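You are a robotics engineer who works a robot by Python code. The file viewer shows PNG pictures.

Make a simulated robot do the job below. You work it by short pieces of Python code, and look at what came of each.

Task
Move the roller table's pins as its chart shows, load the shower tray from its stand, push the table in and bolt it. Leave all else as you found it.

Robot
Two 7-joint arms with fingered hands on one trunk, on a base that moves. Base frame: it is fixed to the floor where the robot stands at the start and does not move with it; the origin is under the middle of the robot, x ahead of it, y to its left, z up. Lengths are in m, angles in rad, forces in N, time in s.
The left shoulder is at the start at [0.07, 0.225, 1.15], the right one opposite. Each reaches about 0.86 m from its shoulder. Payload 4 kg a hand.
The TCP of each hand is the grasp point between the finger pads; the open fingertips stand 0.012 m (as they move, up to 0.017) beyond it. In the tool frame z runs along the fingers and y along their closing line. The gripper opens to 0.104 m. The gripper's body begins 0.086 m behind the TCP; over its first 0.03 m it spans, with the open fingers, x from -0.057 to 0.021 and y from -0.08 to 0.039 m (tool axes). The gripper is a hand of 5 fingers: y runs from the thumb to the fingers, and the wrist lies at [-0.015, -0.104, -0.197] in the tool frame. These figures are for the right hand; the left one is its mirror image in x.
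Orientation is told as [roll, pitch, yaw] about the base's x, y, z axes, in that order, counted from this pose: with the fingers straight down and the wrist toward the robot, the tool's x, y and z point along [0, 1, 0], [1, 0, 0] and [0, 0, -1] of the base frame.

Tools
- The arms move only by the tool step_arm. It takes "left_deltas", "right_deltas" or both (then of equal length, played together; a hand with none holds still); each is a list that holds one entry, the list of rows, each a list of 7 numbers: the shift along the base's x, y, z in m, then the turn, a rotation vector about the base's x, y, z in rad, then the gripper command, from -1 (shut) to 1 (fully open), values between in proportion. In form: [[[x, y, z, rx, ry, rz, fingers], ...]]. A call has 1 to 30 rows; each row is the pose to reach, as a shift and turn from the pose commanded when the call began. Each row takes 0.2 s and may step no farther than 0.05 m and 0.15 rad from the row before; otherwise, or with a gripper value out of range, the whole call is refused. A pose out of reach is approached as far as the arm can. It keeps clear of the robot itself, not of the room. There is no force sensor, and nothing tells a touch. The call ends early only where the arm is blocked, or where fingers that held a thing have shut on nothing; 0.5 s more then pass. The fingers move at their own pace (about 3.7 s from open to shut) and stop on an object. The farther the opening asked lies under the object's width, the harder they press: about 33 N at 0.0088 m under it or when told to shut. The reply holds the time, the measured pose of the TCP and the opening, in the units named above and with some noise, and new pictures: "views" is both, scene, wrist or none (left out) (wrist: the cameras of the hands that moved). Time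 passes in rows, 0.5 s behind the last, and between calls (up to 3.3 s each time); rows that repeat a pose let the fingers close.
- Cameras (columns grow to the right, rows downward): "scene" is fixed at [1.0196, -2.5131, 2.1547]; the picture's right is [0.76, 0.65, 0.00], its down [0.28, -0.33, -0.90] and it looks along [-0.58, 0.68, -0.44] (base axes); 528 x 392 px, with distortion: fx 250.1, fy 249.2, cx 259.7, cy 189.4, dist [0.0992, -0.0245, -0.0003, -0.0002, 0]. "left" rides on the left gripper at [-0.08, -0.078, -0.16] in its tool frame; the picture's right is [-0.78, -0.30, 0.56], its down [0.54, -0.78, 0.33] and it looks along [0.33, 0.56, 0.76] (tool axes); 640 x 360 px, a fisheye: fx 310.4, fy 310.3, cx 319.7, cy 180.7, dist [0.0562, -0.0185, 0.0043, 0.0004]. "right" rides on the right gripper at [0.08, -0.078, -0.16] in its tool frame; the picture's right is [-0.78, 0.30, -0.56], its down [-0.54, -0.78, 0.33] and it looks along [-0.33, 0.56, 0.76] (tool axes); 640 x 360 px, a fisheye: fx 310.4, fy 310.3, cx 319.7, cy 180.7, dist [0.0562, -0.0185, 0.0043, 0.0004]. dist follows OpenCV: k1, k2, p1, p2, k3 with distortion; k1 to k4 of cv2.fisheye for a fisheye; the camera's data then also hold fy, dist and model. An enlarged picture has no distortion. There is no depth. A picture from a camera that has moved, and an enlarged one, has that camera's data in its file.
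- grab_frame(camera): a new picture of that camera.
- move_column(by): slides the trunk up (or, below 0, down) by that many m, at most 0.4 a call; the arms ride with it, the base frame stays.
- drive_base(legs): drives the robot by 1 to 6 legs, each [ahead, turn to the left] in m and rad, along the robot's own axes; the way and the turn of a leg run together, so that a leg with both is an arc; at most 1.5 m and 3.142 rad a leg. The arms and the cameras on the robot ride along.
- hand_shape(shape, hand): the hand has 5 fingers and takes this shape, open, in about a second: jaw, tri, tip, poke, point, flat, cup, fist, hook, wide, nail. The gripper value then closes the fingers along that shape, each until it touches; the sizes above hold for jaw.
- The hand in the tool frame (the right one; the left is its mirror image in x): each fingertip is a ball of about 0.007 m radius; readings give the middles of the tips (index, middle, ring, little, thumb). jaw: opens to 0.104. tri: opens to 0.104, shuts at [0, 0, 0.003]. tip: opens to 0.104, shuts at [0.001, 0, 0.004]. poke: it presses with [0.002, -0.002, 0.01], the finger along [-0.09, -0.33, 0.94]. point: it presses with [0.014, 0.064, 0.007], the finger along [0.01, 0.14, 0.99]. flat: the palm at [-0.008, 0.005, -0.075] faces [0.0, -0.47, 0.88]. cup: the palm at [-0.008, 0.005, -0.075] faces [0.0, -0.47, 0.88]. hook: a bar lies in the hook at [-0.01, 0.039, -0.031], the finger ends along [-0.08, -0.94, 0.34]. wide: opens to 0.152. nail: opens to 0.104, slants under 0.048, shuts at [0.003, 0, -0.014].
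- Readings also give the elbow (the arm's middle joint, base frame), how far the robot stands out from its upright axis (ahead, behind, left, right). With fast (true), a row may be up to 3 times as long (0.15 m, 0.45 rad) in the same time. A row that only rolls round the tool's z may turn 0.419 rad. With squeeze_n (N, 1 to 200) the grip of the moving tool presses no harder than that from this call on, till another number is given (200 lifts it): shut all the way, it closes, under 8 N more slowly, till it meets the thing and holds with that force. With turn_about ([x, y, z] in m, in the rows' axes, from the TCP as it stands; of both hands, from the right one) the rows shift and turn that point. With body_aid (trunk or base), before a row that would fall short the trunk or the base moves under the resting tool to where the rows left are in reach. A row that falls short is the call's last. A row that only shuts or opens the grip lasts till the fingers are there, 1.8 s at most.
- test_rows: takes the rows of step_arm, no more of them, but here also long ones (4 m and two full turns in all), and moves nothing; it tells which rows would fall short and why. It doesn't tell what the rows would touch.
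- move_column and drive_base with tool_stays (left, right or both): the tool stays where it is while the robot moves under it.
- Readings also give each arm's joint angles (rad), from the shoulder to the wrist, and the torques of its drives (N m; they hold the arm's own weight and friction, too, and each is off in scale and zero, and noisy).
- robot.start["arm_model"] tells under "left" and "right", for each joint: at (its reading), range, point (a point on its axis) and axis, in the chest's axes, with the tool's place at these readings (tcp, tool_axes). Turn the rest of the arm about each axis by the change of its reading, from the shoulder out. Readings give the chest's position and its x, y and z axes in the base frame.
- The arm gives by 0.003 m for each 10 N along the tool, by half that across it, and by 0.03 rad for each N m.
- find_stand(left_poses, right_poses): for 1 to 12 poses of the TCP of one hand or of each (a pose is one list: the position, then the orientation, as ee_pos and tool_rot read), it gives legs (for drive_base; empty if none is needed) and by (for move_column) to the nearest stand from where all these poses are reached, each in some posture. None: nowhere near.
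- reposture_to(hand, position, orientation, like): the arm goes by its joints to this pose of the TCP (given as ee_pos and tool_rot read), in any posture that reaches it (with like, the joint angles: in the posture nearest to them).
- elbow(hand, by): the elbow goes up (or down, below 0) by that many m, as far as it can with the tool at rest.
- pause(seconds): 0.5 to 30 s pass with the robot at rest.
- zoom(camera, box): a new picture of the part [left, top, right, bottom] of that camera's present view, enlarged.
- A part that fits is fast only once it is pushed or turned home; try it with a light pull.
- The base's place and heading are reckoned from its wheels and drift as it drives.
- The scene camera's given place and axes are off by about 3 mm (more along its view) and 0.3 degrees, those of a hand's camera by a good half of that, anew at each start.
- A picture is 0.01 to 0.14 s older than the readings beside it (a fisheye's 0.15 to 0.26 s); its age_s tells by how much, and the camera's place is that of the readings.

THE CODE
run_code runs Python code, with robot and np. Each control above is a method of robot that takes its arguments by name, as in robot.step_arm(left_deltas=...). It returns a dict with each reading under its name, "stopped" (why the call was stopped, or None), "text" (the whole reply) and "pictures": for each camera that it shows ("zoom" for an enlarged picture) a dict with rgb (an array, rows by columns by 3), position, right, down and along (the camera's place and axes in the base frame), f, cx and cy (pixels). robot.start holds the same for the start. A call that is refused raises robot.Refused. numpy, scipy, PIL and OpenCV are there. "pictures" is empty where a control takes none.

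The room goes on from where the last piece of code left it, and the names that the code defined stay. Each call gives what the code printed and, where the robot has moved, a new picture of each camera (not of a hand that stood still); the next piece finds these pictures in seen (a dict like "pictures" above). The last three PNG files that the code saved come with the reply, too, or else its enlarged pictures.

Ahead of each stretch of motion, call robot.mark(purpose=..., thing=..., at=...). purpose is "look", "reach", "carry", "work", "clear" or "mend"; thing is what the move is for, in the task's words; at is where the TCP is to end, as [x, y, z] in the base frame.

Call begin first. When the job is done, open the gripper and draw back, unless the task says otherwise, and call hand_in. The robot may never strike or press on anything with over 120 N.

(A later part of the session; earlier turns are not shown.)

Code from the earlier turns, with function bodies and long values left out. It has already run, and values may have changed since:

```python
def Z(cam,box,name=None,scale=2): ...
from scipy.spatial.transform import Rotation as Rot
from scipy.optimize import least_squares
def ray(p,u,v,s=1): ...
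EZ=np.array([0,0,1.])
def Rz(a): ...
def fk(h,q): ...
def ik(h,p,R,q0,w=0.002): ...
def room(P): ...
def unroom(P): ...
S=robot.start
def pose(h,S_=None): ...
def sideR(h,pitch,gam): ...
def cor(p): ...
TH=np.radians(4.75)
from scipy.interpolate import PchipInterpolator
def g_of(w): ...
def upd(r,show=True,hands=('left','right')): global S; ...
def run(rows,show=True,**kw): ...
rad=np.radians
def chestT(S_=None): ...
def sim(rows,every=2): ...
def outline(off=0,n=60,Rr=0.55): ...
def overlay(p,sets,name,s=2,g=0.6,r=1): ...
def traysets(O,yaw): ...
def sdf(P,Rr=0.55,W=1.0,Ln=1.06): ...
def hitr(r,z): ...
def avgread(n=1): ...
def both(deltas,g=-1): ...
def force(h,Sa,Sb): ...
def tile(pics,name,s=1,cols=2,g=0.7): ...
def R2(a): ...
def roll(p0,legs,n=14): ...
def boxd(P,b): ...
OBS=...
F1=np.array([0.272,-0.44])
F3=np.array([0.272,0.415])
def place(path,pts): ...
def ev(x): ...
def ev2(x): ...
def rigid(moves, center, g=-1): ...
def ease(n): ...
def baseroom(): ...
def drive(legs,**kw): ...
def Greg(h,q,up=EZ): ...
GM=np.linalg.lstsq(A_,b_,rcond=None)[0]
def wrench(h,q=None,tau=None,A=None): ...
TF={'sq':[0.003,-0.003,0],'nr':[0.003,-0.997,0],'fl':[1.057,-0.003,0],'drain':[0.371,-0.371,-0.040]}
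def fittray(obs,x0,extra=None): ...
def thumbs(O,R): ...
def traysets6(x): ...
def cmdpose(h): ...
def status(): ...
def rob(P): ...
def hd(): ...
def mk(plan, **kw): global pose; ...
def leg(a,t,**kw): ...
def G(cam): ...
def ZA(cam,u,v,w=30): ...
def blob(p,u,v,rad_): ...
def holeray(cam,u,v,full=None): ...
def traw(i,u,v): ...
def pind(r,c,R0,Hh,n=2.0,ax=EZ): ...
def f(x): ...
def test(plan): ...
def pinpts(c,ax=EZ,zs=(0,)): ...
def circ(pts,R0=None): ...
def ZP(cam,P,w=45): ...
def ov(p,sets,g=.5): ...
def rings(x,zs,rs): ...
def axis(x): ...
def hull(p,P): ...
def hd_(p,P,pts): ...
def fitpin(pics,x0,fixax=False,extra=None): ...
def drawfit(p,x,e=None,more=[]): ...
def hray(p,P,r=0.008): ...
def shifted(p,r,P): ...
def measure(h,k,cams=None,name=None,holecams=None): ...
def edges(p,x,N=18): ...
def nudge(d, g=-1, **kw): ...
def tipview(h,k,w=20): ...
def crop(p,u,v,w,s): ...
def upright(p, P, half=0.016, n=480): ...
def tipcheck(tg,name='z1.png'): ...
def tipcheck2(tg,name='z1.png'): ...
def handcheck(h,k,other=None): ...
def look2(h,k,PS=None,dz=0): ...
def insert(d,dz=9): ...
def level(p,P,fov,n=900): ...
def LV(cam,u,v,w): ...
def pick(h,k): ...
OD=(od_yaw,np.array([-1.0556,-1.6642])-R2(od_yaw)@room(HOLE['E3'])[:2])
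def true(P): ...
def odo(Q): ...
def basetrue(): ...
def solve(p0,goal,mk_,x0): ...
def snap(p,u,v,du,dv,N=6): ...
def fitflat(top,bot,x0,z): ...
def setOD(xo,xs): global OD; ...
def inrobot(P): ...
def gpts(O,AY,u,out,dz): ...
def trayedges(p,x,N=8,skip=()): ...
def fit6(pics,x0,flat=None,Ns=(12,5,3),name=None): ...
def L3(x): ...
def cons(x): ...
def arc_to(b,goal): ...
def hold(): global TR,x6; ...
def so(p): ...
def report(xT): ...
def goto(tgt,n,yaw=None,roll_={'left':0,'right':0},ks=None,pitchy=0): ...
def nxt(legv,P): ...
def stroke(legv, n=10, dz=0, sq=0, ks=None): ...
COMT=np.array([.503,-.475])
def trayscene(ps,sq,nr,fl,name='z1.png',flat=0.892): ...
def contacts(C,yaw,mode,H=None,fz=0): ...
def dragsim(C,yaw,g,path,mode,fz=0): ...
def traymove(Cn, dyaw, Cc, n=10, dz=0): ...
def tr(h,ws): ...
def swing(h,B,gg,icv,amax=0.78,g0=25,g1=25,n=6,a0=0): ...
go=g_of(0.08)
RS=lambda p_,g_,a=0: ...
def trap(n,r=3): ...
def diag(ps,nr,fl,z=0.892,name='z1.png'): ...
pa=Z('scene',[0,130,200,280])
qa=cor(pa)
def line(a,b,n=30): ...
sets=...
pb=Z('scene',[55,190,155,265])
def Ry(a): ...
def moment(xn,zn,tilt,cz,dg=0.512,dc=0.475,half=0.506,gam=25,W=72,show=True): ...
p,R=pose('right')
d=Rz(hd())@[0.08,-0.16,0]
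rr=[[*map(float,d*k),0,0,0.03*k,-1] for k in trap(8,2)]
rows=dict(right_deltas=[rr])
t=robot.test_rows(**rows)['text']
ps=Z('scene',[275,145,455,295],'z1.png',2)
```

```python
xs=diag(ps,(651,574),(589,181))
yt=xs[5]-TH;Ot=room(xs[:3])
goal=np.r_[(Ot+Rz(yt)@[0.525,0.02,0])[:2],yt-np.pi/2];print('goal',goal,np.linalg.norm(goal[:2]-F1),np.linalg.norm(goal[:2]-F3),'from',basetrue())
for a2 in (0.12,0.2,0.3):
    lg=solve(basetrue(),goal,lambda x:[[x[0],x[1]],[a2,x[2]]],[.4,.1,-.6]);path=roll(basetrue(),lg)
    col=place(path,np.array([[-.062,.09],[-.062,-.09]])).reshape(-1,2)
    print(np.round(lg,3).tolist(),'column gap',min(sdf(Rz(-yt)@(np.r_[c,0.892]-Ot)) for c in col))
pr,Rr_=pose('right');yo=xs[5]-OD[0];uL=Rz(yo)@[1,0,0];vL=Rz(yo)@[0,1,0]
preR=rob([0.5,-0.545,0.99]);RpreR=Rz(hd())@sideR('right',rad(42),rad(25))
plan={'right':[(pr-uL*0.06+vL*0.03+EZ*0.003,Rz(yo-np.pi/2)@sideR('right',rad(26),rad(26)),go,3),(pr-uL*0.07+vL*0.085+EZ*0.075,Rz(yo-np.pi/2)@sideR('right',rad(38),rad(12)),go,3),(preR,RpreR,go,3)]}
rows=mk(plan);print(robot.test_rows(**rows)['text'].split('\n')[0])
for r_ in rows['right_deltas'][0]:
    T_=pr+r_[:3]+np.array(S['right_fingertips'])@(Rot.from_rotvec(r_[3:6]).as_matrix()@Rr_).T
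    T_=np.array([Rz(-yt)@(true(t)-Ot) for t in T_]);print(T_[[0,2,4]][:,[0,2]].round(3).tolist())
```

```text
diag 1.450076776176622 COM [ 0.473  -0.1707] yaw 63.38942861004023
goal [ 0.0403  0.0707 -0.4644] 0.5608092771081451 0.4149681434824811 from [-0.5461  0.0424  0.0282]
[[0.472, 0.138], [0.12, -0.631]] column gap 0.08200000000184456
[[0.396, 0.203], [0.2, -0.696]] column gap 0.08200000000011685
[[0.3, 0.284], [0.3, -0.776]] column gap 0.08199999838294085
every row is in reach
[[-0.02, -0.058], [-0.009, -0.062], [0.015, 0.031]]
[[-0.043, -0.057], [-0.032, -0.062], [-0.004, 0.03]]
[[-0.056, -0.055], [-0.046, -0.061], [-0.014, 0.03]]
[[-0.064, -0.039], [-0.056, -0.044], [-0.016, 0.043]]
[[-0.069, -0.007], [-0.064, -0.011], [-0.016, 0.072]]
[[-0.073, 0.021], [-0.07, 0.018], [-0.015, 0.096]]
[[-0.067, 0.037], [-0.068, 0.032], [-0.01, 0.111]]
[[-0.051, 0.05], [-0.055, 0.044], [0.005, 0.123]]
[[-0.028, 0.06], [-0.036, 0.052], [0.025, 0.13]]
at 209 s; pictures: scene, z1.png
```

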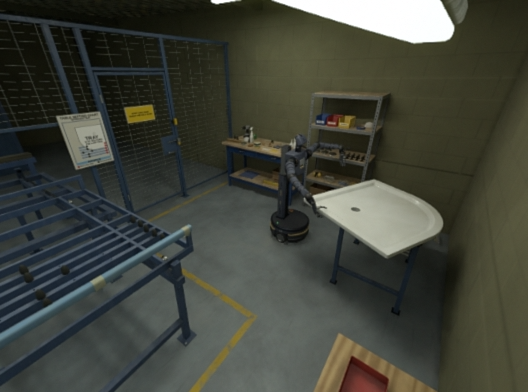

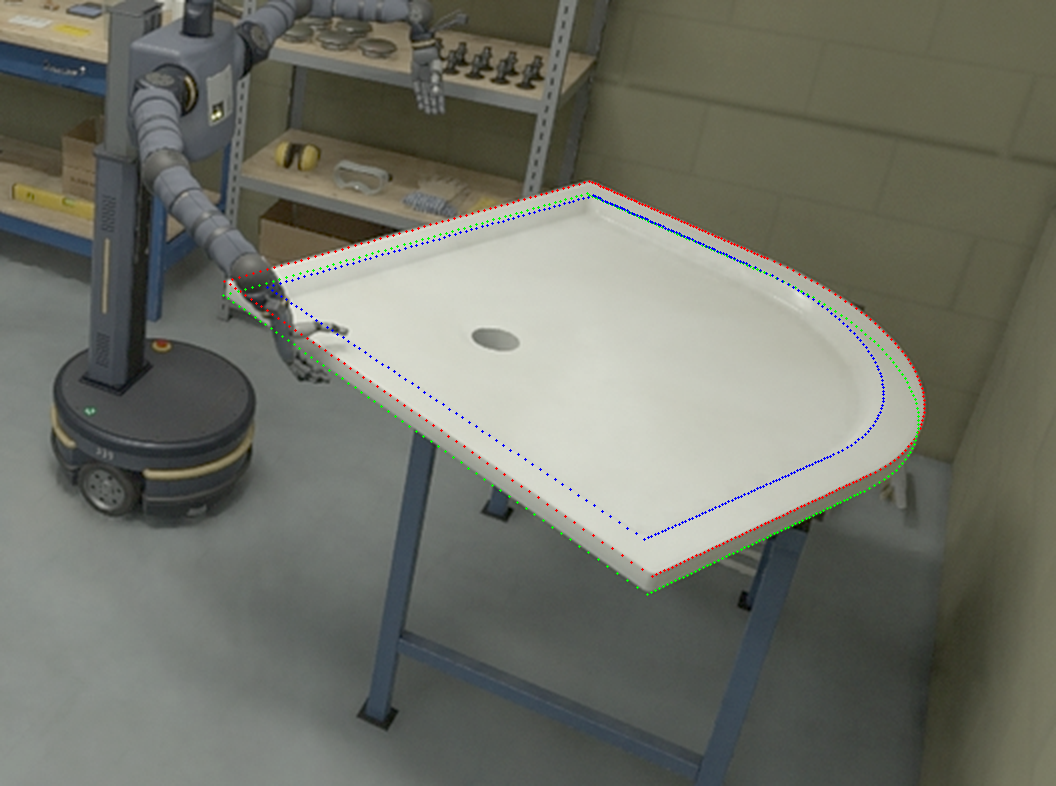

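```python
robot.mark(purpose='clear',thing='shower tray',at=[float(v) for v in preR]);r=run(rows)
goal=np.r_[(Ot+Rz(yt)@[0.507,0.035,0])[:2],yt-np.pi/2]
lg=solve(basetrue(),goal,lambda x:[[x[0],x[1]],[0.12,x[2]]],[.4,.1,-.6]);path=roll(basetrue(),lg);print(goal,lg,S['stands out'])
c,A=chestT();W_=np.array([inrobot(c+A@p_)[:2] for p_ in fk('left',S['left_joint angles'])[2]]+[inrobot(G('left')['position'])[:2]])
gap=boxd(place(path,W_),OBS['shelf']).min();print('shelf gap',gap)
assert gap>0.12 and not r['stopped']
lg[1][1]*=0.97
robot.mark(purpose='reach',thing='shower tray',at=[float(v) for v in odo(np.r_[goal[:2]+R2(goal[2])@[0.5,-0.545],0.99])])
t0=S['time'];drive(lg);print(basetrue(),S['time']-t0)
Lg,Rg=G('left'),G('right');x0=np.r_[odo(room(xs[:3])),0,0,xs[5]-OD[0]]
x6=fit6([Lg,Rg],x0,0.892,(25,12,6,3),'z1.png');print(x0)
```

```text
t 211.4 stopped None base [-0.5721, 0.0227, 0.125] chest z 1.1426
  right [-0.0075, -0.4538, 0.9937] [0.448, 0.844, -1.437] w 0.0784 q [2.049, 1.541, -1.932, 1.461, -1.395, 1.347, -1.368] tau [4.57, -9.76, 3.97, -0.21, 0.0, -0.48, -0.32] el [-0.4054, -0.5164, 1.1511]
  NOTE ["right joints allow a turn about the tool's z of: [1.222, -1.396]"]
[ 0.0189  0.0613 -0.4644] [[np.float64(0.4502147823547674), np.float64(0.1128839711584376)], [0.12, np.float64(-0.605483233130633)]] [0.52, 0.27, 0.648, 0.646]
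shelf gap 0.1643560035815165
t 216.1 stopped None base [-0.0078, 0.0957, -0.344] chest z 1.142
  left [0.6168, 0.4574, 0.9857] [-0.404, 0.803, 1.26] w 0.0805 q [0.648, 1.698, -0.634, 1.552, 1.806, -1.279, 1.763] tau [6.58, 13.8, 7.25, -0.83, -0.17, 0.26, -0.07] el [0.2421, 0.5942, 1.174]
  right [0.2822, -0.5826, 0.9938] [0.446, 0.844, -1.905] w 0.0784 q [2.047, 1.541, -1.929, 1.461, -1.395, 1.351, -1.367] tau [4.89, -9.64, 4.39, -0.45, -0.13, -0.55, -0.25] el [-0.1011, -0.4591, 1.1498]
 room pose [ 0.0002  0.096  -0.4269]
[ 0.0226  0.0604 -0.4408] 4.699999999999989
tray [-0.149  -0.3886  0.892  -0.     -0.      1.1955] [16, 25] med 0.22
[-0.1611 -0.3895  0.892   0.      0.      1.2032]
at 216 s; pictures: scene, right, left, z1.png
```

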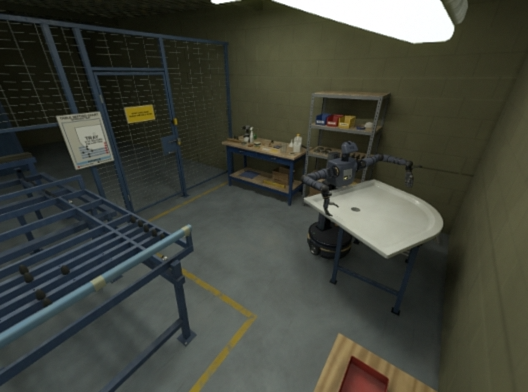

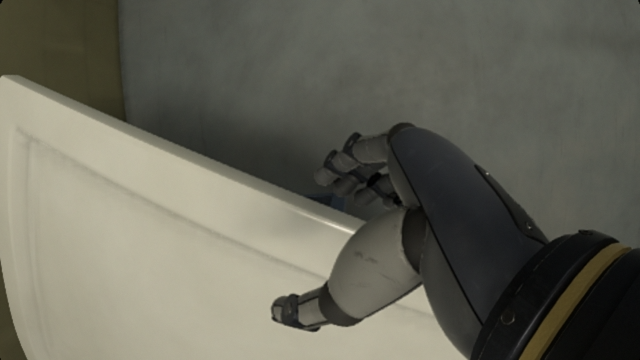

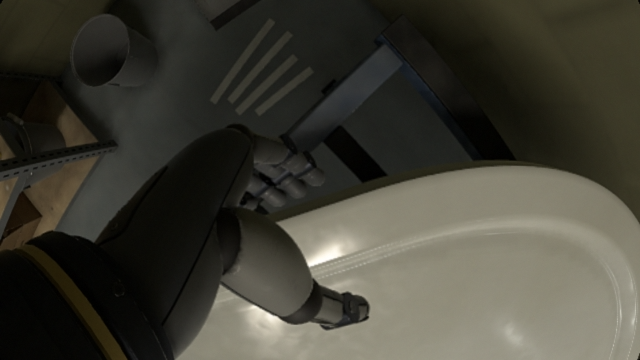

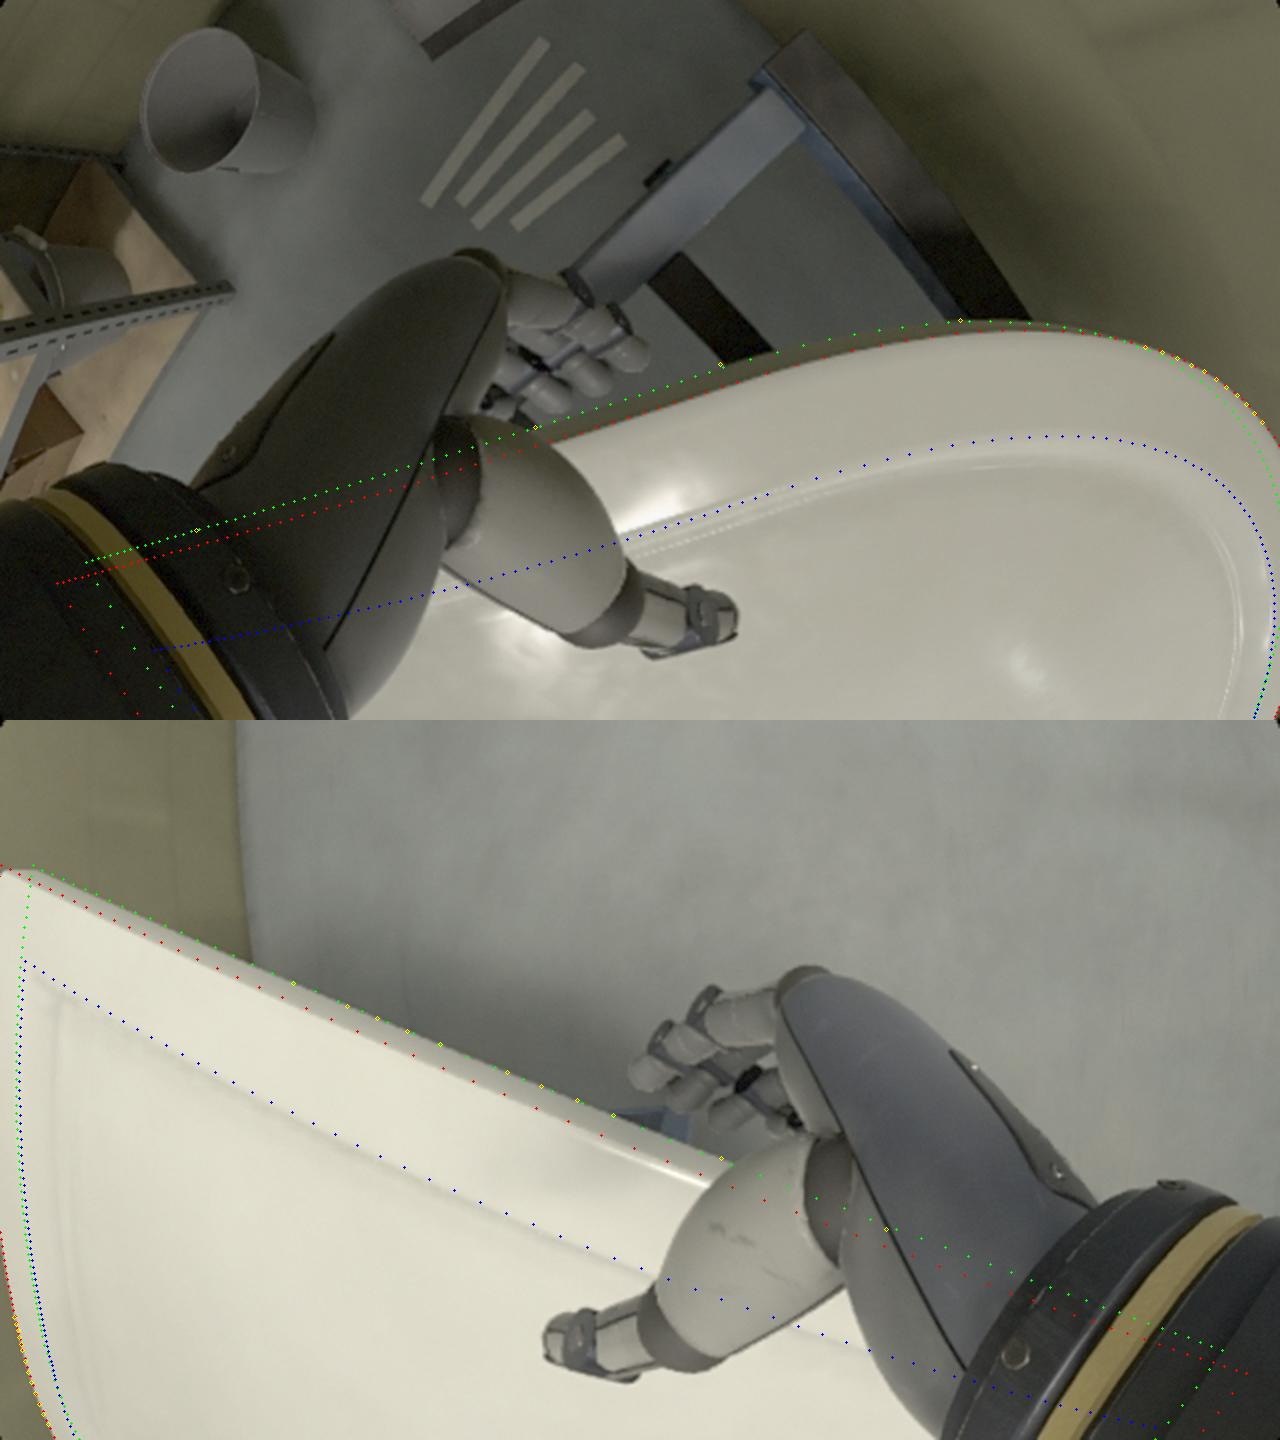

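```python
setOD([x6[0],x6[1],x6[5]],xs)
O6=x6[:3].copy();A6=Rz(x6[5]);yh=x6[5]-np.pi/2
GP={'left':np.array([1.0335,-0.502,-0.018]),'right':np.array([0.024,-0.532,-0.018])};GA={'left':23.5,'right':25}
print('near edge mid',inrobot(O6+A6@[.53,0,0]),'rel yaw',yh-hd())
plan={}
for h,s in(('left',1),('right',-1)):
    P=GP[h];print(h,'now',A6.T@(pose(h)[0]-O6),inrobot(O6+A6@P))
    plan[h]=[(O6+A6@(P+[s*0.052,0.012,0.07]),Rz(yh)@sideR(h,rad(36),rad(GA[h])),go,2),(O6+A6@(P+[s*0.057,0.006,0.02]),Rz(yh)@sideR(h,rad(28),rad(GA[h])),go,2),(O6+A6@P,Rz(yh)@sideR(h,rad(18),rad(GA[h])),go,4)]
rows=mk(plan);t=robot.test_rows(**rows)['text'];print(t.split('\n')[0])
for h in plan:
    p_,R_=pose(h)
    for r_ in rows[h+'_deltas'][0]:
        T_=(p_+r_[:3]+np.array(S[h+'_fingertips'])@(Rot.from_rotvec(r_[3:6]).as_matrix()@R_).T-O6)@A6
        print(h,[(round(sdf(t_),3),round(t_[2],3)) for t_ in T_[[0,2,3,4]].tolist()] if False else np.array([[sdf(t_),t_[2]] for t_ in T_[[0,2,3,4]]]).round(3).tolist())
```

```text
OD (np.float64(-0.006260890573875466), array([ 0.006 , -0.0339])) base [ 0.0068  0.0621 -0.4332]
near edge mid [0.047  0.0262 0.892 ] rel yaw -0.03127805654819593
left now [ 1.0678 -0.4024  0.0937] [0.5645 0.5138 0.874 ]
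right now [-0.0225 -0.4723  0.1018] [ 0.5629 -0.4961  0.874 ]
every row is in reach
left [[0.046, 0.047], [0.037, 0.04], [0.042, 0.045], [-0.018, 0.118]]
left [[0.051, 0.031], [0.042, 0.024], [0.047, 0.029], [-0.01, 0.105]]
left [[0.054, 0.012], [0.044, 0.005], [0.05, 0.01], [-0.003, 0.089]]
left [[0.055, -0.017], [0.044, -0.023], [0.05, -0.019], [0.003, 0.063]]
left [[0.054, -0.041], [0.043, -0.047], [0.049, -0.043], [0.008, 0.043]]
left [[0.048, -0.05], [0.036, -0.056], [0.043, -0.052], [0.006, 0.035]]
left [[0.034, -0.057], [0.023, -0.062], [0.029, -0.059], [-0.004, 0.03]]
left [[0.015, -0.062], [0.003, -0.067], [0.009, -0.064], [-0.02, 0.027]]
left [[-0.01, -0.064], [-0.023, -0.068], [-0.016, -0.066], [-0.041, 0.026]]
right [[0.053, 0.052], [0.045, 0.044], [0.053, 0.048], [-0.009, 0.124]]
right [[0.053, 0.034], [0.044, 0.027], [0.052, 0.03], [-0.006, 0.109]]
right [[0.054, 0.014], [0.045, 0.007], [0.053, 0.01], [-0.002, 0.091]]
right [[0.055, -0.015], [0.045, -0.022], [0.053, -0.019], [0.004, 0.065]]
right [[0.053, -0.039], [0.043, -0.045], [0.052, -0.043], [0.008, 0.045]]
right [[0.047, -0.048], [0.037, -0.054], [0.045, -0.052], [0.005, 0.037]]
right [[0.033, -0.055], [0.023, -0.06], [0.031, -0.059], [-0.004, 0.032]]
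right [[0.014, -0.06], [0.003, -0.064], [0.012, -0.063], [-0.02, 0.029]]
right [[-0.011, -0.062], [-0.022, -0.066], [-0.013, -0.065], [-0.041, 0.028]]
at 216 s; pictures: scene
```

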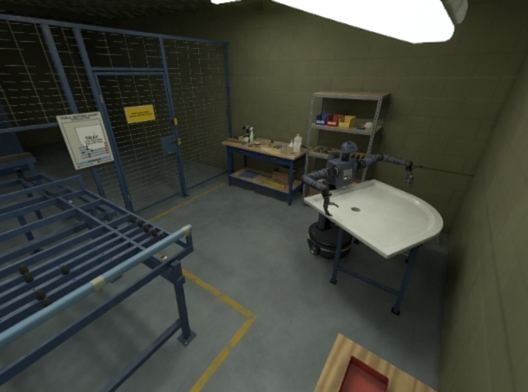

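```python
for k in rows:
    l=rows[k][0][-1];rows[k][0]+=[l[:6]+[-1]]*3
robot.mark(purpose='reach',thing='shower tray',at=[float(v) for v in O6+A6@GP['right']]);run(rows);status()
Lg,Rg=G('left'),G('right');x6=fit6([Lg,Rg],x6,0.892,(8,3),'z1.png')
for h in GP: print(h,Rz(-x6[5])@(pose(h)[0]-x6[:3]))
```

```text
t 223.3 stopped None base [-0.0079, 0.0957, -0.344] chest z 1.1414
  left [0.6953, 0.3874, 0.8764] [-0.458, 1.29, 1.152] w 0.008 q [0.738, 1.045, -0.414, 0.841, 1.705, -1.536, 1.45] tau [10.96, 13.54, 3.91, 2.55, -0.79, 0.35, -0.01] el [0.352, 0.5032, 1.0247]
  right [0.3529, -0.5577, 0.8751] [0.516, 1.296, -1.867] w 0.0102 q [1.532, 1.278, -1.965, 1.059, -0.6, 1.058, -1.768] tau [6.46, 1.18, 2.26, -3.77, -1.06, -1.58, -0.2] el [-0.0178, -0.4687, 1.1294]
  NOTE ["left joints allow a turn about the tool's z of: [2.094, -0.349]", "right joints allow a turn about the tool's z of: [0.698, -0.873]"]
 lean [-0.0013  0.0008] chest off [0.0002 0.0002 1.1414]
  left cmd [0.5644 0.5136 0.8742] meas [0.5636 0.5118 0.8764] rot cmd [ 0.004 -0.011 -0.062] meas [-0.034 -0.005 -0.054] F [ 1.   1.4  0.5  0.4 -0.1  0. ]
    tips y [0.0125, -0.0007, 0.0019, 0.0112, -0.0254] thumb x -0.0022
  right cmd [ 0.5629 -0.4958  0.8747] meas [ 0.56   -0.4934  0.8751] rot cmd [-0.034 -0.016 -0.039] meas [ 0.04  -0.022 -0.028] F [  3.8  -8.3 -11.5   0.6  -1.1   0.6]
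    tips y [0.0104, 0.0002, 0.0029, 0.0106, -0.0253] thumb x 0.0021
tray [-0.145  -0.4006  0.892  -0.     -0.      1.1986] [77, 44] med 0.2
left [ 1.0396 -0.4962 -0.0156]
right [ 0.0347 -0.5209 -0.0169]
at 223 s; pictures: scene, right, left, z1.png
```

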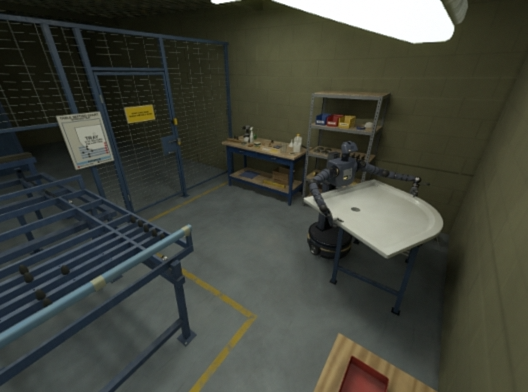

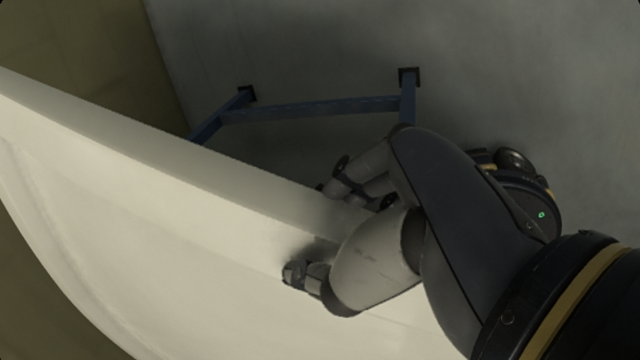

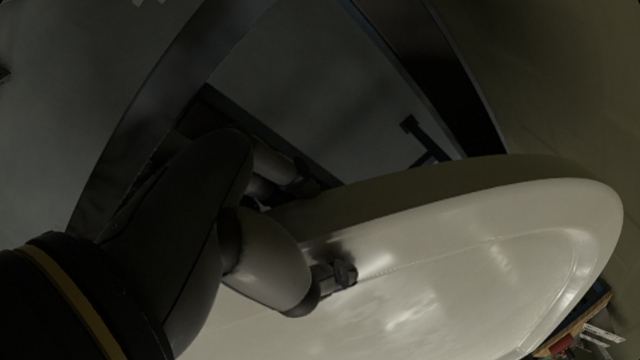

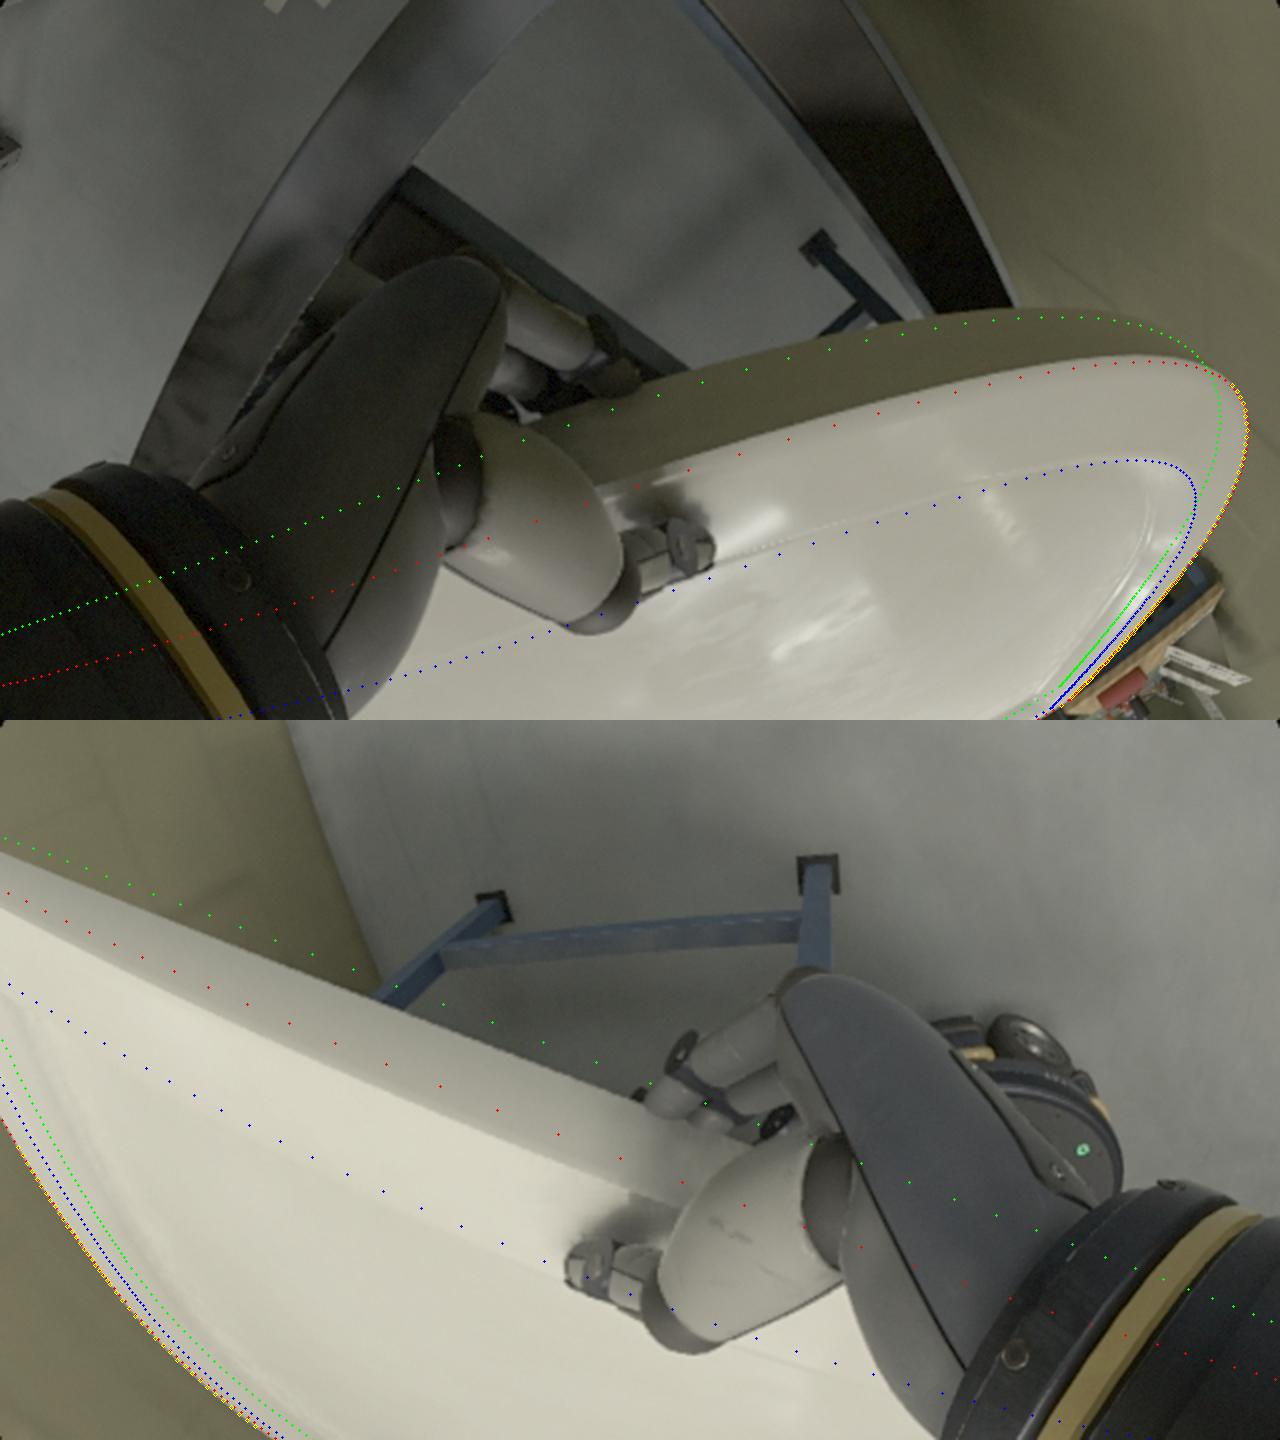

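```python
N0=inrobot(O6+A6@[.53,0,0]);psi0=yh-hd()
HL={h:np.array([-GP[h][1],GP[h][0]-0.53,GP[h][2]]) for h in GP}   # hands in the carry frame (origin: middle of the near edge)
def handp(h,st):
    N,th,psi,sag=st[:3],st[3],st[4],st[5];T=Rz(psi)@Ry(-th)
    return N+T@HL[h]+EZ*sag,T@sideR(h,rad(18),rad(GA[h]))
def carryrows(st0,sts,g=-1):
    rows={}
    for h in HL:
        p0,R0_=handp(h,st0);rr=[]
        for st in sts:
            p_,R_=handp(h,st);rr.append([*map(float,Rz(hd())@(p_-p0)),*map(float,Rz(hd())@Rot.from_matrix(R_@R0_.T).as_rotvec()),g])
        rows[h+'_deltas']=[rr]
    return rows
ST=np.r_[N0,0,psi0,0]
keys=np.array([ST,np.r_[N0,0,psi0,0.022],[0.012,0.022,0.902,rad(4),psi0*.7,0.032],[0.0,0.017,0.893,rad(22),psi0*.1,0.03],[0.0,0.015,0.885,rad(30),0,0.028]])
sts=PchipInterpolator([0,2,6,14,20,21],np.vstack([keys,keys[-1]]))(np.arange(1,21))
rows=carryrows(ST,sts);t=robot.test_rows(**rows)['text'];print(t.split('\n')[0][:300]);assert 'every row is in reach' in t
robot.mark(purpose='carry',thing='shower tray',at=[float(v) for v in rob(handp('right',sts[-1])[0])])
r=run(rows);ST=sts[-1];status()
ps=Z('scene',[275,125,455,275],'z1.png',2)
```

```text
every row is in reach
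t 227.8 stopped None base [-0.0078, 0.0957, -0.344] chest z 1.142
  left [0.5904, 0.4253, 1.1255] [-1.547, 1.007, 0.167] w 0.0105 q [1.058, 1.899, -1.04, 1.548, 2.663, -1.107, 1.251] tau [20.84, 19.78, 28.02, -7.39, 8.37, 5.07, 0.05] el [0.1731, 0.606, 1.1968]
  right [0.2772, -0.5287, 1.1385] [1.58, 1.002, -0.846] w 0.0142 q [2.04, 1.778, -1.686, 1.59, -0.871, 1.204, -1.56] tau [19.41, -15.77, 21.82, -2.48, 6.48, -9.6, -0.06] el [-0.1686, -0.4341, 1.1185]
  NOTE ["left joints allow a turn about the tool's z of: [1.92, -0.873]", "right joints allow a turn about the tool's z of: [1.222, -1.396]"]
 lean [ 0.0102 -0.0003] chest off [ 0.0103 -0.0007  1.142 ]
  left cmd [0.4432 0.5188 1.1483] meas [0.452  0.512  1.1255] rot cmd [-0.018 -0.527 -0.002] meas [-0.044 -0.499 -0.029] F [ 1.7  6.  51.6  0.2 -0.9  0.3]
    tips y [0.0185, 0.0074, 0.0082, 0.0261, -0.0196] thumb x 0.0022
  right cmd [ 0.4692 -0.4905  1.1639] meas [ 0.4789 -0.4917  1.1385] rot cmd [-0.008 -0.546 -0.01 ] meas [ 0.052 -0.512  0.008] F [ 19.2 -12.1  37.3   0.2  -2.3   1.1]
    tips y [0.0209, 0.0085, 0.0098, 0.027, -0.0173] thumb x -0.003
at 228 s; pictures: scene, right, left, z1.png
```

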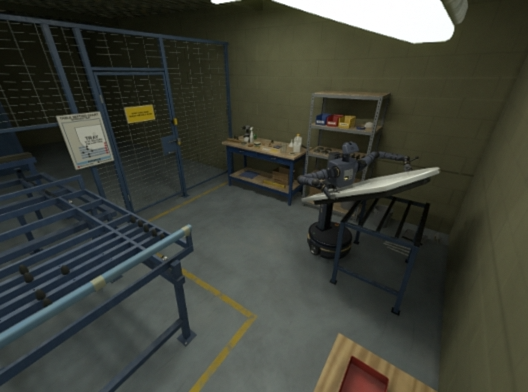

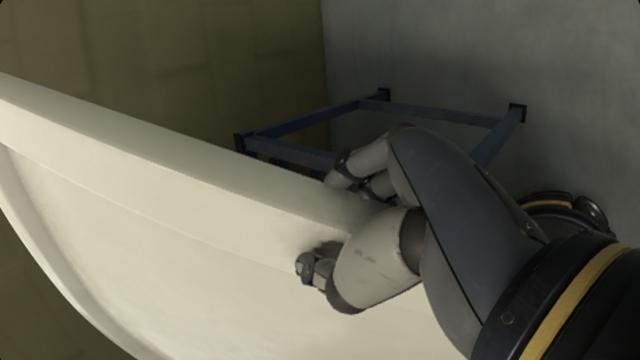

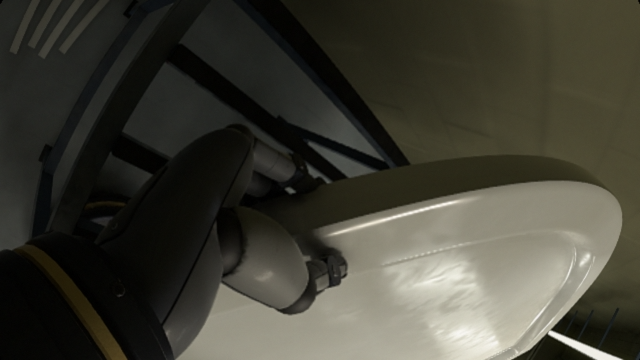

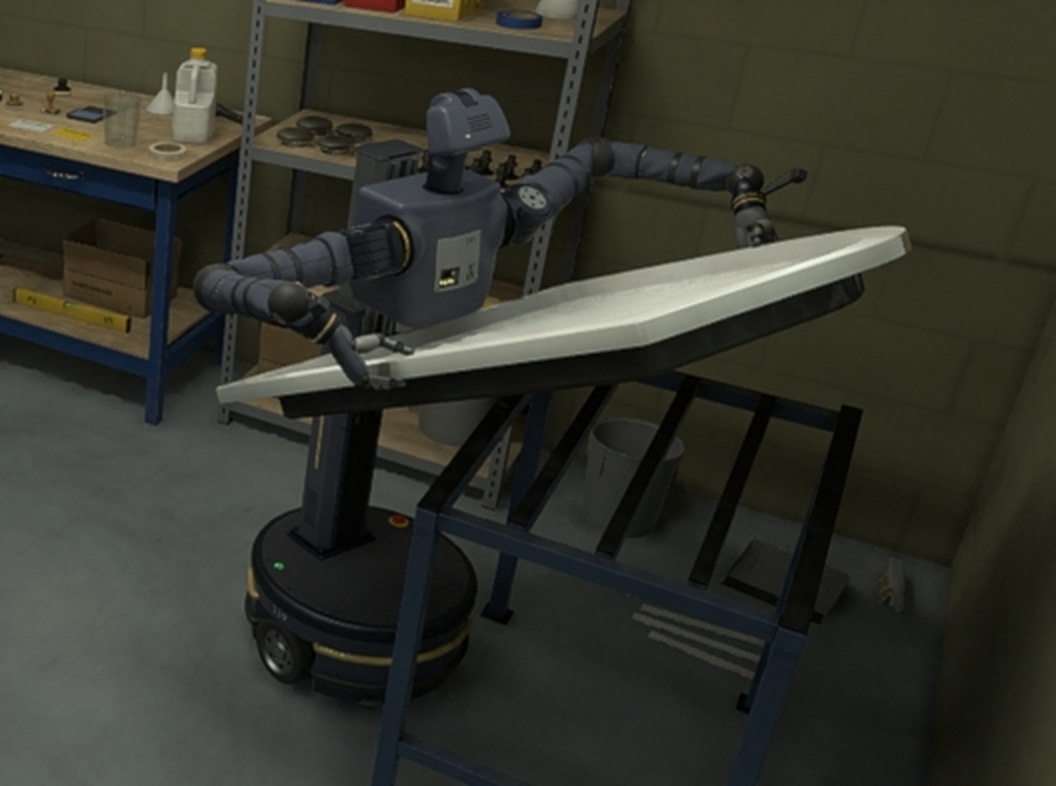

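```python
def trayR(y): return Rz(hd()+y[5])@Ry(-y[4])@Rot.from_rotvec([y[3],0,0]).as_matrix()@Rz(np.pi/2)
def y2x(y):
    R=trayR(y);return np.r_[rob(y[:3])-R@[.53,0,0],Rot.from_matrix(R).as_euler('xyz')]
def fitheld(top,bot,corners,y0,wc=0.15):
    def f(y):
        R=trayR(y);O=rob(y[:3])-R@[.53,0,0];r=[]
        for rays,dz in((top,0),(bot,-0.032)):
            for o,d in rays:
                o2,d2=R.T@(o-O),R.T@d;t=(dz-o2[2])/d2[2];r.append(sdf(o2+t*d2)*np.sqrt(abs(d2[2]))/(0.0008+0.003*t))
        for k,(o,d) in corners: r+=list(np.cross(O+R@TF[k]-o,d)*1000*wc)
        return r
    s=least_squares(f,y0,loss='soft_l1',x_scale=.01);y=s.x;R=trayR(y);O=rob(y[:3])-R@[.53,0,0]
    print('near edge',y[:3],'roll,tilt,yaw',np.degrees(y[3:]).round(1),'res',np.abs(s.fun).max().round(1))
    for h in HL: print(' ',h,'tcp in tray',R.T@(pose(h)[0]-O))
    return y
Lg,Rg=G('left'),G('right');sq_=so(ps)
top=[snap(Rg,u,v,-.4,1,3) for u,v in((20,107),(150,168),(280,222))]+[snap(Rg,u,v,-1,1) for u,v in((32,272),(102,335))]+[snap(Lg,u,v,.2,1,3) for u,v in((360,212),(450,191),(540,180))]+[snap(Lg,u,v,1,.5) for u,v in((621,230),(580,300))]
bot=[snap(Rg,u,v,-.4,1) for u,v in((20,79),(150,124),(280,171))]+[snap(Lg,u,v,.2,1) for u,v in((395,166),(500,154))]
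yT=fitheld(top,bot,[('sq',ray(sq_,217/2,387/2)),('nr',ray(sq_,640/2,320/2))],np.r_[ST[:3],0,ST[3],0])
for p_,n_,s_ in((Lg,'z1.png',2),(Rg,'z2.png',2),(sq_,'z3.png',2)): overlay(p_,traysets6(y2x(yT)),n_,s_)
```

```text
near edge [0.0154 0.0106 0.8819] roll,tilt,yaw [-0.1 30.7 -0.3] res 11.5
  left tcp in tray [ 1.0335 -0.4978 -0.011 ]
  right tcp in tray [ 0.0299 -0.5315 -0.0177]
at 228 s; pictures: z1.png, z2.png, z3.png
```

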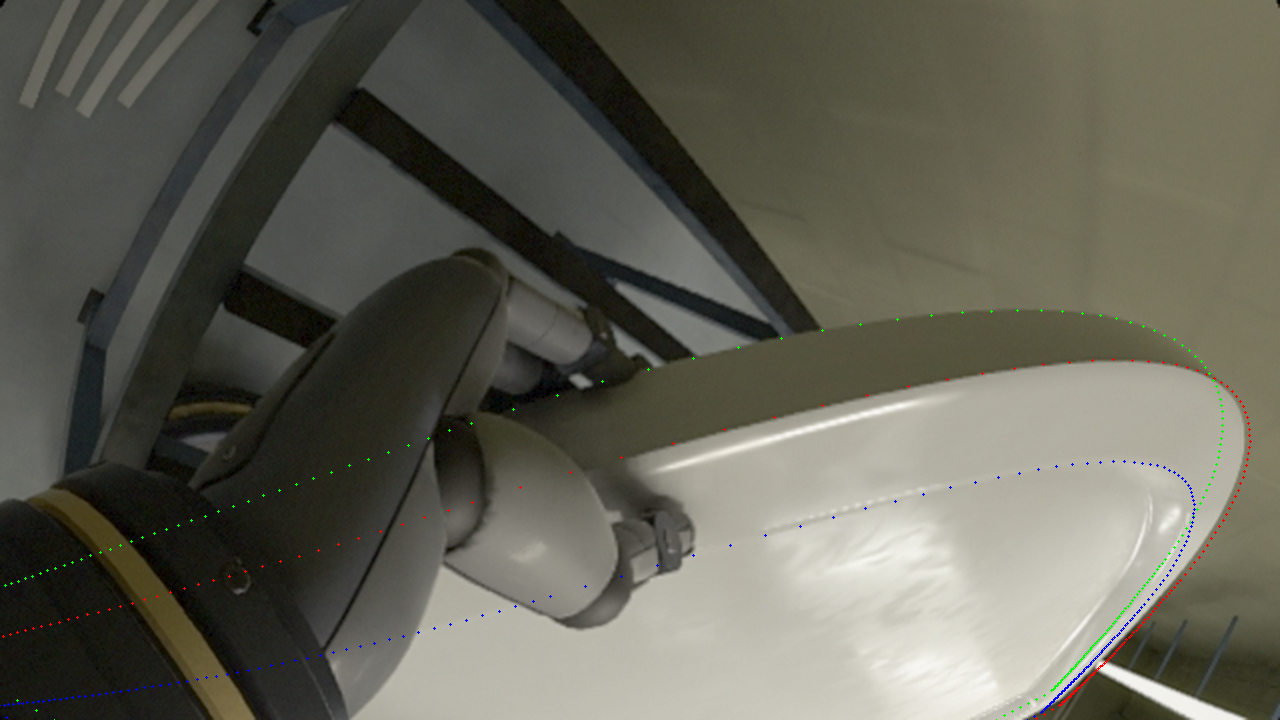

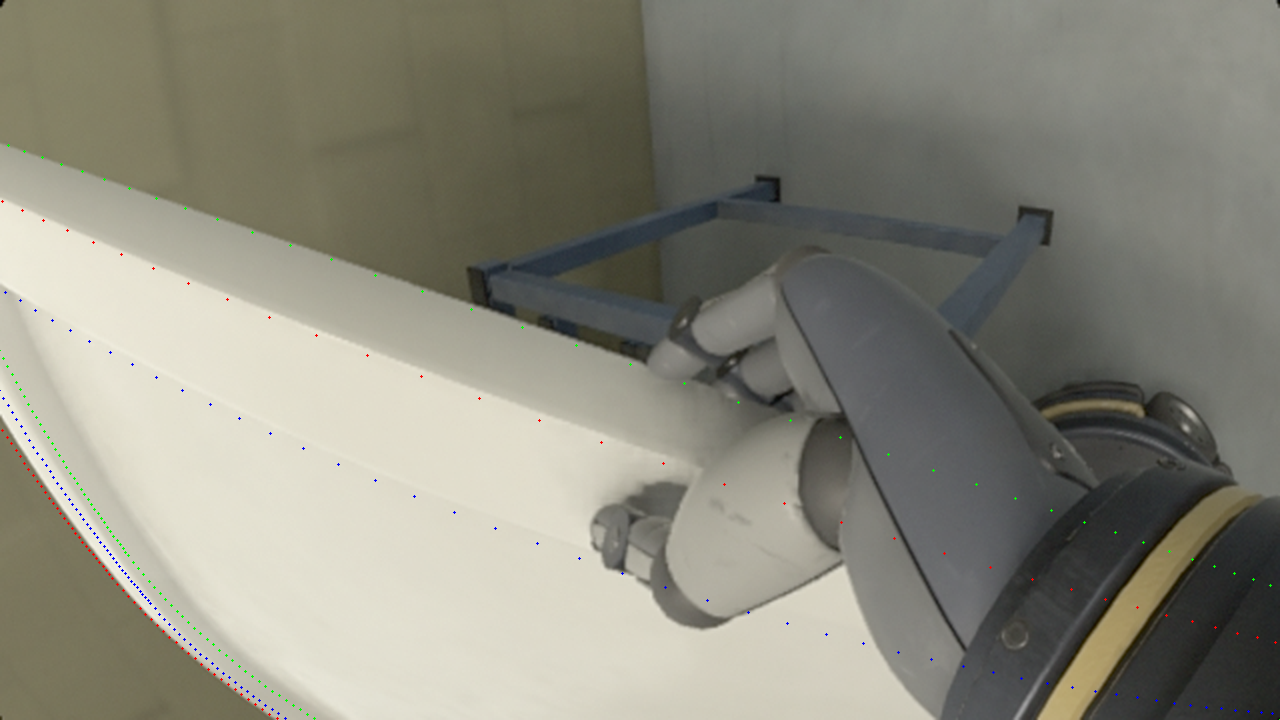

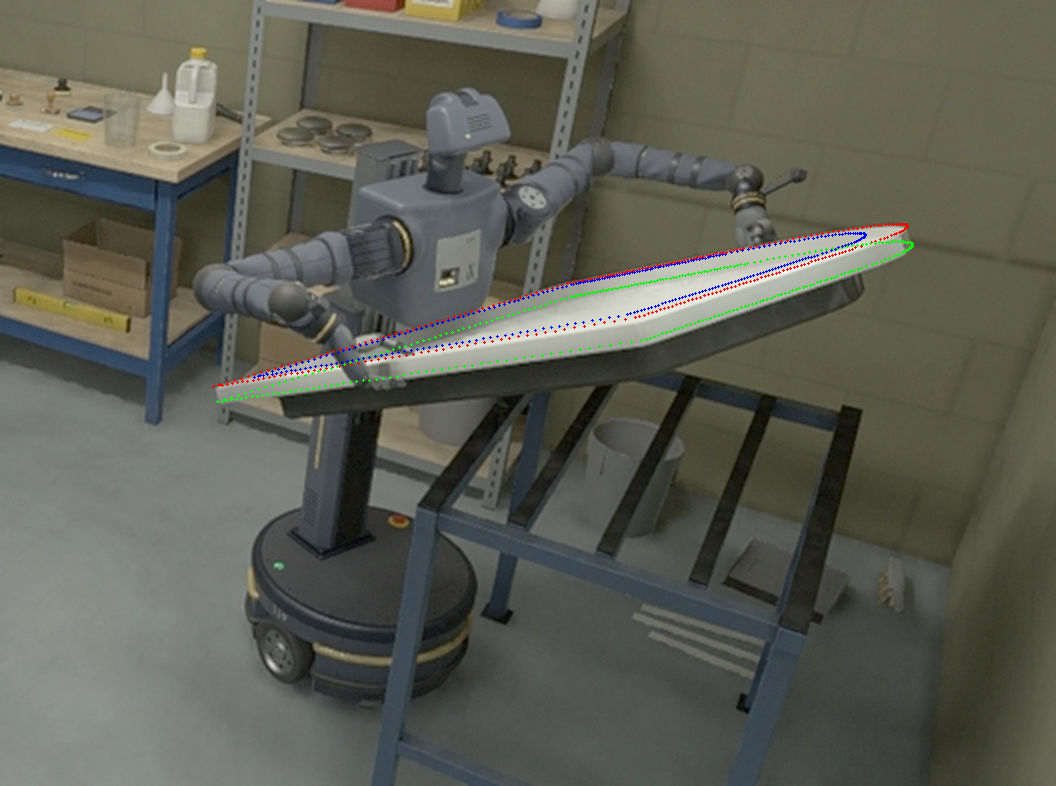

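```python
def carry(st1,n,keys=None):
    global ST
    sts=[ST+(np.array(st1)-ST)*k for k in ease(n)] if keys is None else keys
    rows=carryrows(ST,sts);t=robot.test_rows(**rows)['text'];assert 'every row is in reach' in t,t[:300]
    r=run(rows);ST=np.array(sts[-1]);return r
st1=np.r_[-0.034,0.015,0.888,rad(33),0,0.028]
robot.mark(purpose='carry',thing='shower tray',at=[float(v) for v in rob(handp('right',st1)[0])])
carry(st1,5);status()
out_=outline(0,20);FP=np.c_[-0.02-out_[:,1]*np.cos(rad(33))+0.01,out_[:,0]-0.52]
c,A=chestT();ARM=np.array([inrobot(c+A@p_)[:2] for h in HL for p_ in fk(h,S[h+'_joint angles'])[2]]+[inrobot(G(h)['position'])[:2] for h in HL]);print(S['stands out'],ARM.round(2).tolist())
OB={**{k:OBS[k] for k in('wall','shelf','bench','side')},'handle':(-0.63,-0.55,-3,-1.52),'fence':(-4,-2.68,-5,5)}
def check(p0,legs):
    path=roll(p0,legs,25)
    print({k:(round(boxd(place(path,FP),b).min(),2),round(boxd(place(path,ARM),b).min()-0.05,2)) for k,b in OB.items()})
    print('legs',[round(np.linalg.norm(path[:,:2]-f,axis=1).min(),2) for f in(F1,F3,[-1.8,-1.79],[-1.97,-1.57])],'column-beam',round(0.25-place(path,np.array([[-.19,.08],[-.19,-.08]]))[...,0].max(),3),'ends',roll(p0,legs,1).round(3).tolist())
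GOAL=np.array([-1.60,-1.48,-np.pi/2])
lg=solve(basetrue(),GOAL,lambda x:[[0,-1.15],[0.14,x[0]],[x[1]*0.55,x[2]*0.55],[x[1]*0.45,x[2]*0.45]],[-1.4,2.3,1.4]);print(np.round(lg,3).tolist());check(basetrue(),lg)
lg0=solve(basetrue(),GOAL,lambda x:[[0,x[0]],[x[1]*0.55,x[2]*0.55],[x[1]*0.45,x[2]*0.45]],[-2.6,2.3,1.4]);print(np.round(lg0,3).tolist());check(basetrue(),lg0)
```

```text
t 229.2 stopped None base [-0.0079, 0.0957, -0.344] chest z 1.1415
  left [0.5469, 0.4412, 1.1545] [-1.593, 0.96, 0.126] w 0.0106 q [1.283, 2.005, -1.157, 1.623, 2.648, -1.175, 1.269] tau [17.03, 12.62, 27.48, -6.42, 8.77, 5.52, 0.1] el [0.1312, 0.6093, 1.1845]
  right [0.2326, -0.512, 1.1661] [1.626, 0.957, -0.807] w 0.0147 q [2.087, 1.892, -1.597, 1.682, -0.885, 1.283, -1.52] tau [16.01, -17.7, 20.26, -2.47, 6.4, -10.48, -0.07] el [-0.1952, -0.4157, 1.0985]
  NOTE ["left joints allow a turn about the tool's z of: [2.094, -1.047]", "right joints allow a turn about the tool's z of: [1.222, -1.396]"]
 lean [ 0.0093 -0.0003] chest off [ 0.0105 -0.0007  1.1415]
  left cmd [0.3965 0.5182 1.1744] meas [0.4058 0.5124 1.1545] rot cmd [ 0.    -0.576 -0.012] meas [-0.045 -0.552 -0.033] F [-0.2  3.8 52.3  0.2 -0.9  0.7]
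    tips y [0.0207, 0.0073, 0.0082, 0.0262, -0.0189] thumb x 0.0026
  right cmd [ 0.4212 -0.4905  1.1911] meas [ 0.4314 -0.491   1.1661] rot cmd [-0.009 -0.589 -0.009] meas [ 0.054 -0.564  0.009] F [ 20.9 -12.3  39.7   0.1  -2.3   1.4]
    tips y [0.0209, 0.0085, 0.0087, 0.0264, -0.0165] thumb x -0.0037
[0.461, 0.27, 0.719, 0.69] [[0.08, 0.15], [0.08, 0.22], [0.04, 0.31], [-0.03, 0.53], [0.05, 0.58], [0.25, 0.65], [0.29, 0.62], [0.08, -0.16], [0.08, -0.23], [0.05, -0.32], [0.01, -0.55], [0.09, -0.59], [0.27, -0.63], [0.31, -0.6], [0.35, 0.67], [0.37, -0.64]]
[[0.0, -1.15], [0.14, -1.599], [1.291, 0.886], [1.056, 0.725]]
{'wall': (np.float64(0.41), np.float64(0.41)), 'shelf': (np.float64(0.35), np.float64(0.21)), 'bench': (np.float64(0.19), np.float64(0.15)), 'side': (np.float64(0.69), np.float64(0.82)), 'handle': (np.float64(0.43), np.float64(0.25)), 'fence': (np.float64(0.39), np.float64(0.35))}
legs [np.float64(0.53), np.float64(0.44), np.float64(0.37), np.float64(0.38)] column-beam 0.078 ends [[0.007, 0.062, -0.433], [0.007, 0.062, -1.583], [-0.084, -0.024, -3.182], [-1.234, -0.514, -2.296], [-1.6, -1.48, -1.571]]
[[0.0, -2.749], [1.368, 0.886], [1.119, 0.725]]
{'wall': (np.float64(0.41), np.float64(0.41)), 'shelf': (np.float64(0.27), np.float64(0.12)), 'bench': (np.float64(0.13), np.float64(0.09)), 'side': (np.float64(0.69), np.float64(0.86)), 'handle': (np.float64(0.43), np.float64(0.25)), 'fence': (np.float64(0.4), np.float64(0.36))}
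legs [np.float64(0.57), np.float64(0.44), np.float64(0.37), np.float64(0.38)] column-beam 0.037 ends [[0.007, 0.062, -0.433], [0.007, 0.062, -3.183], [-1.212, -0.456, -2.296], [-1.6, -1.48, -1.571]]
at 229 s; pictures: scene, right, left
```

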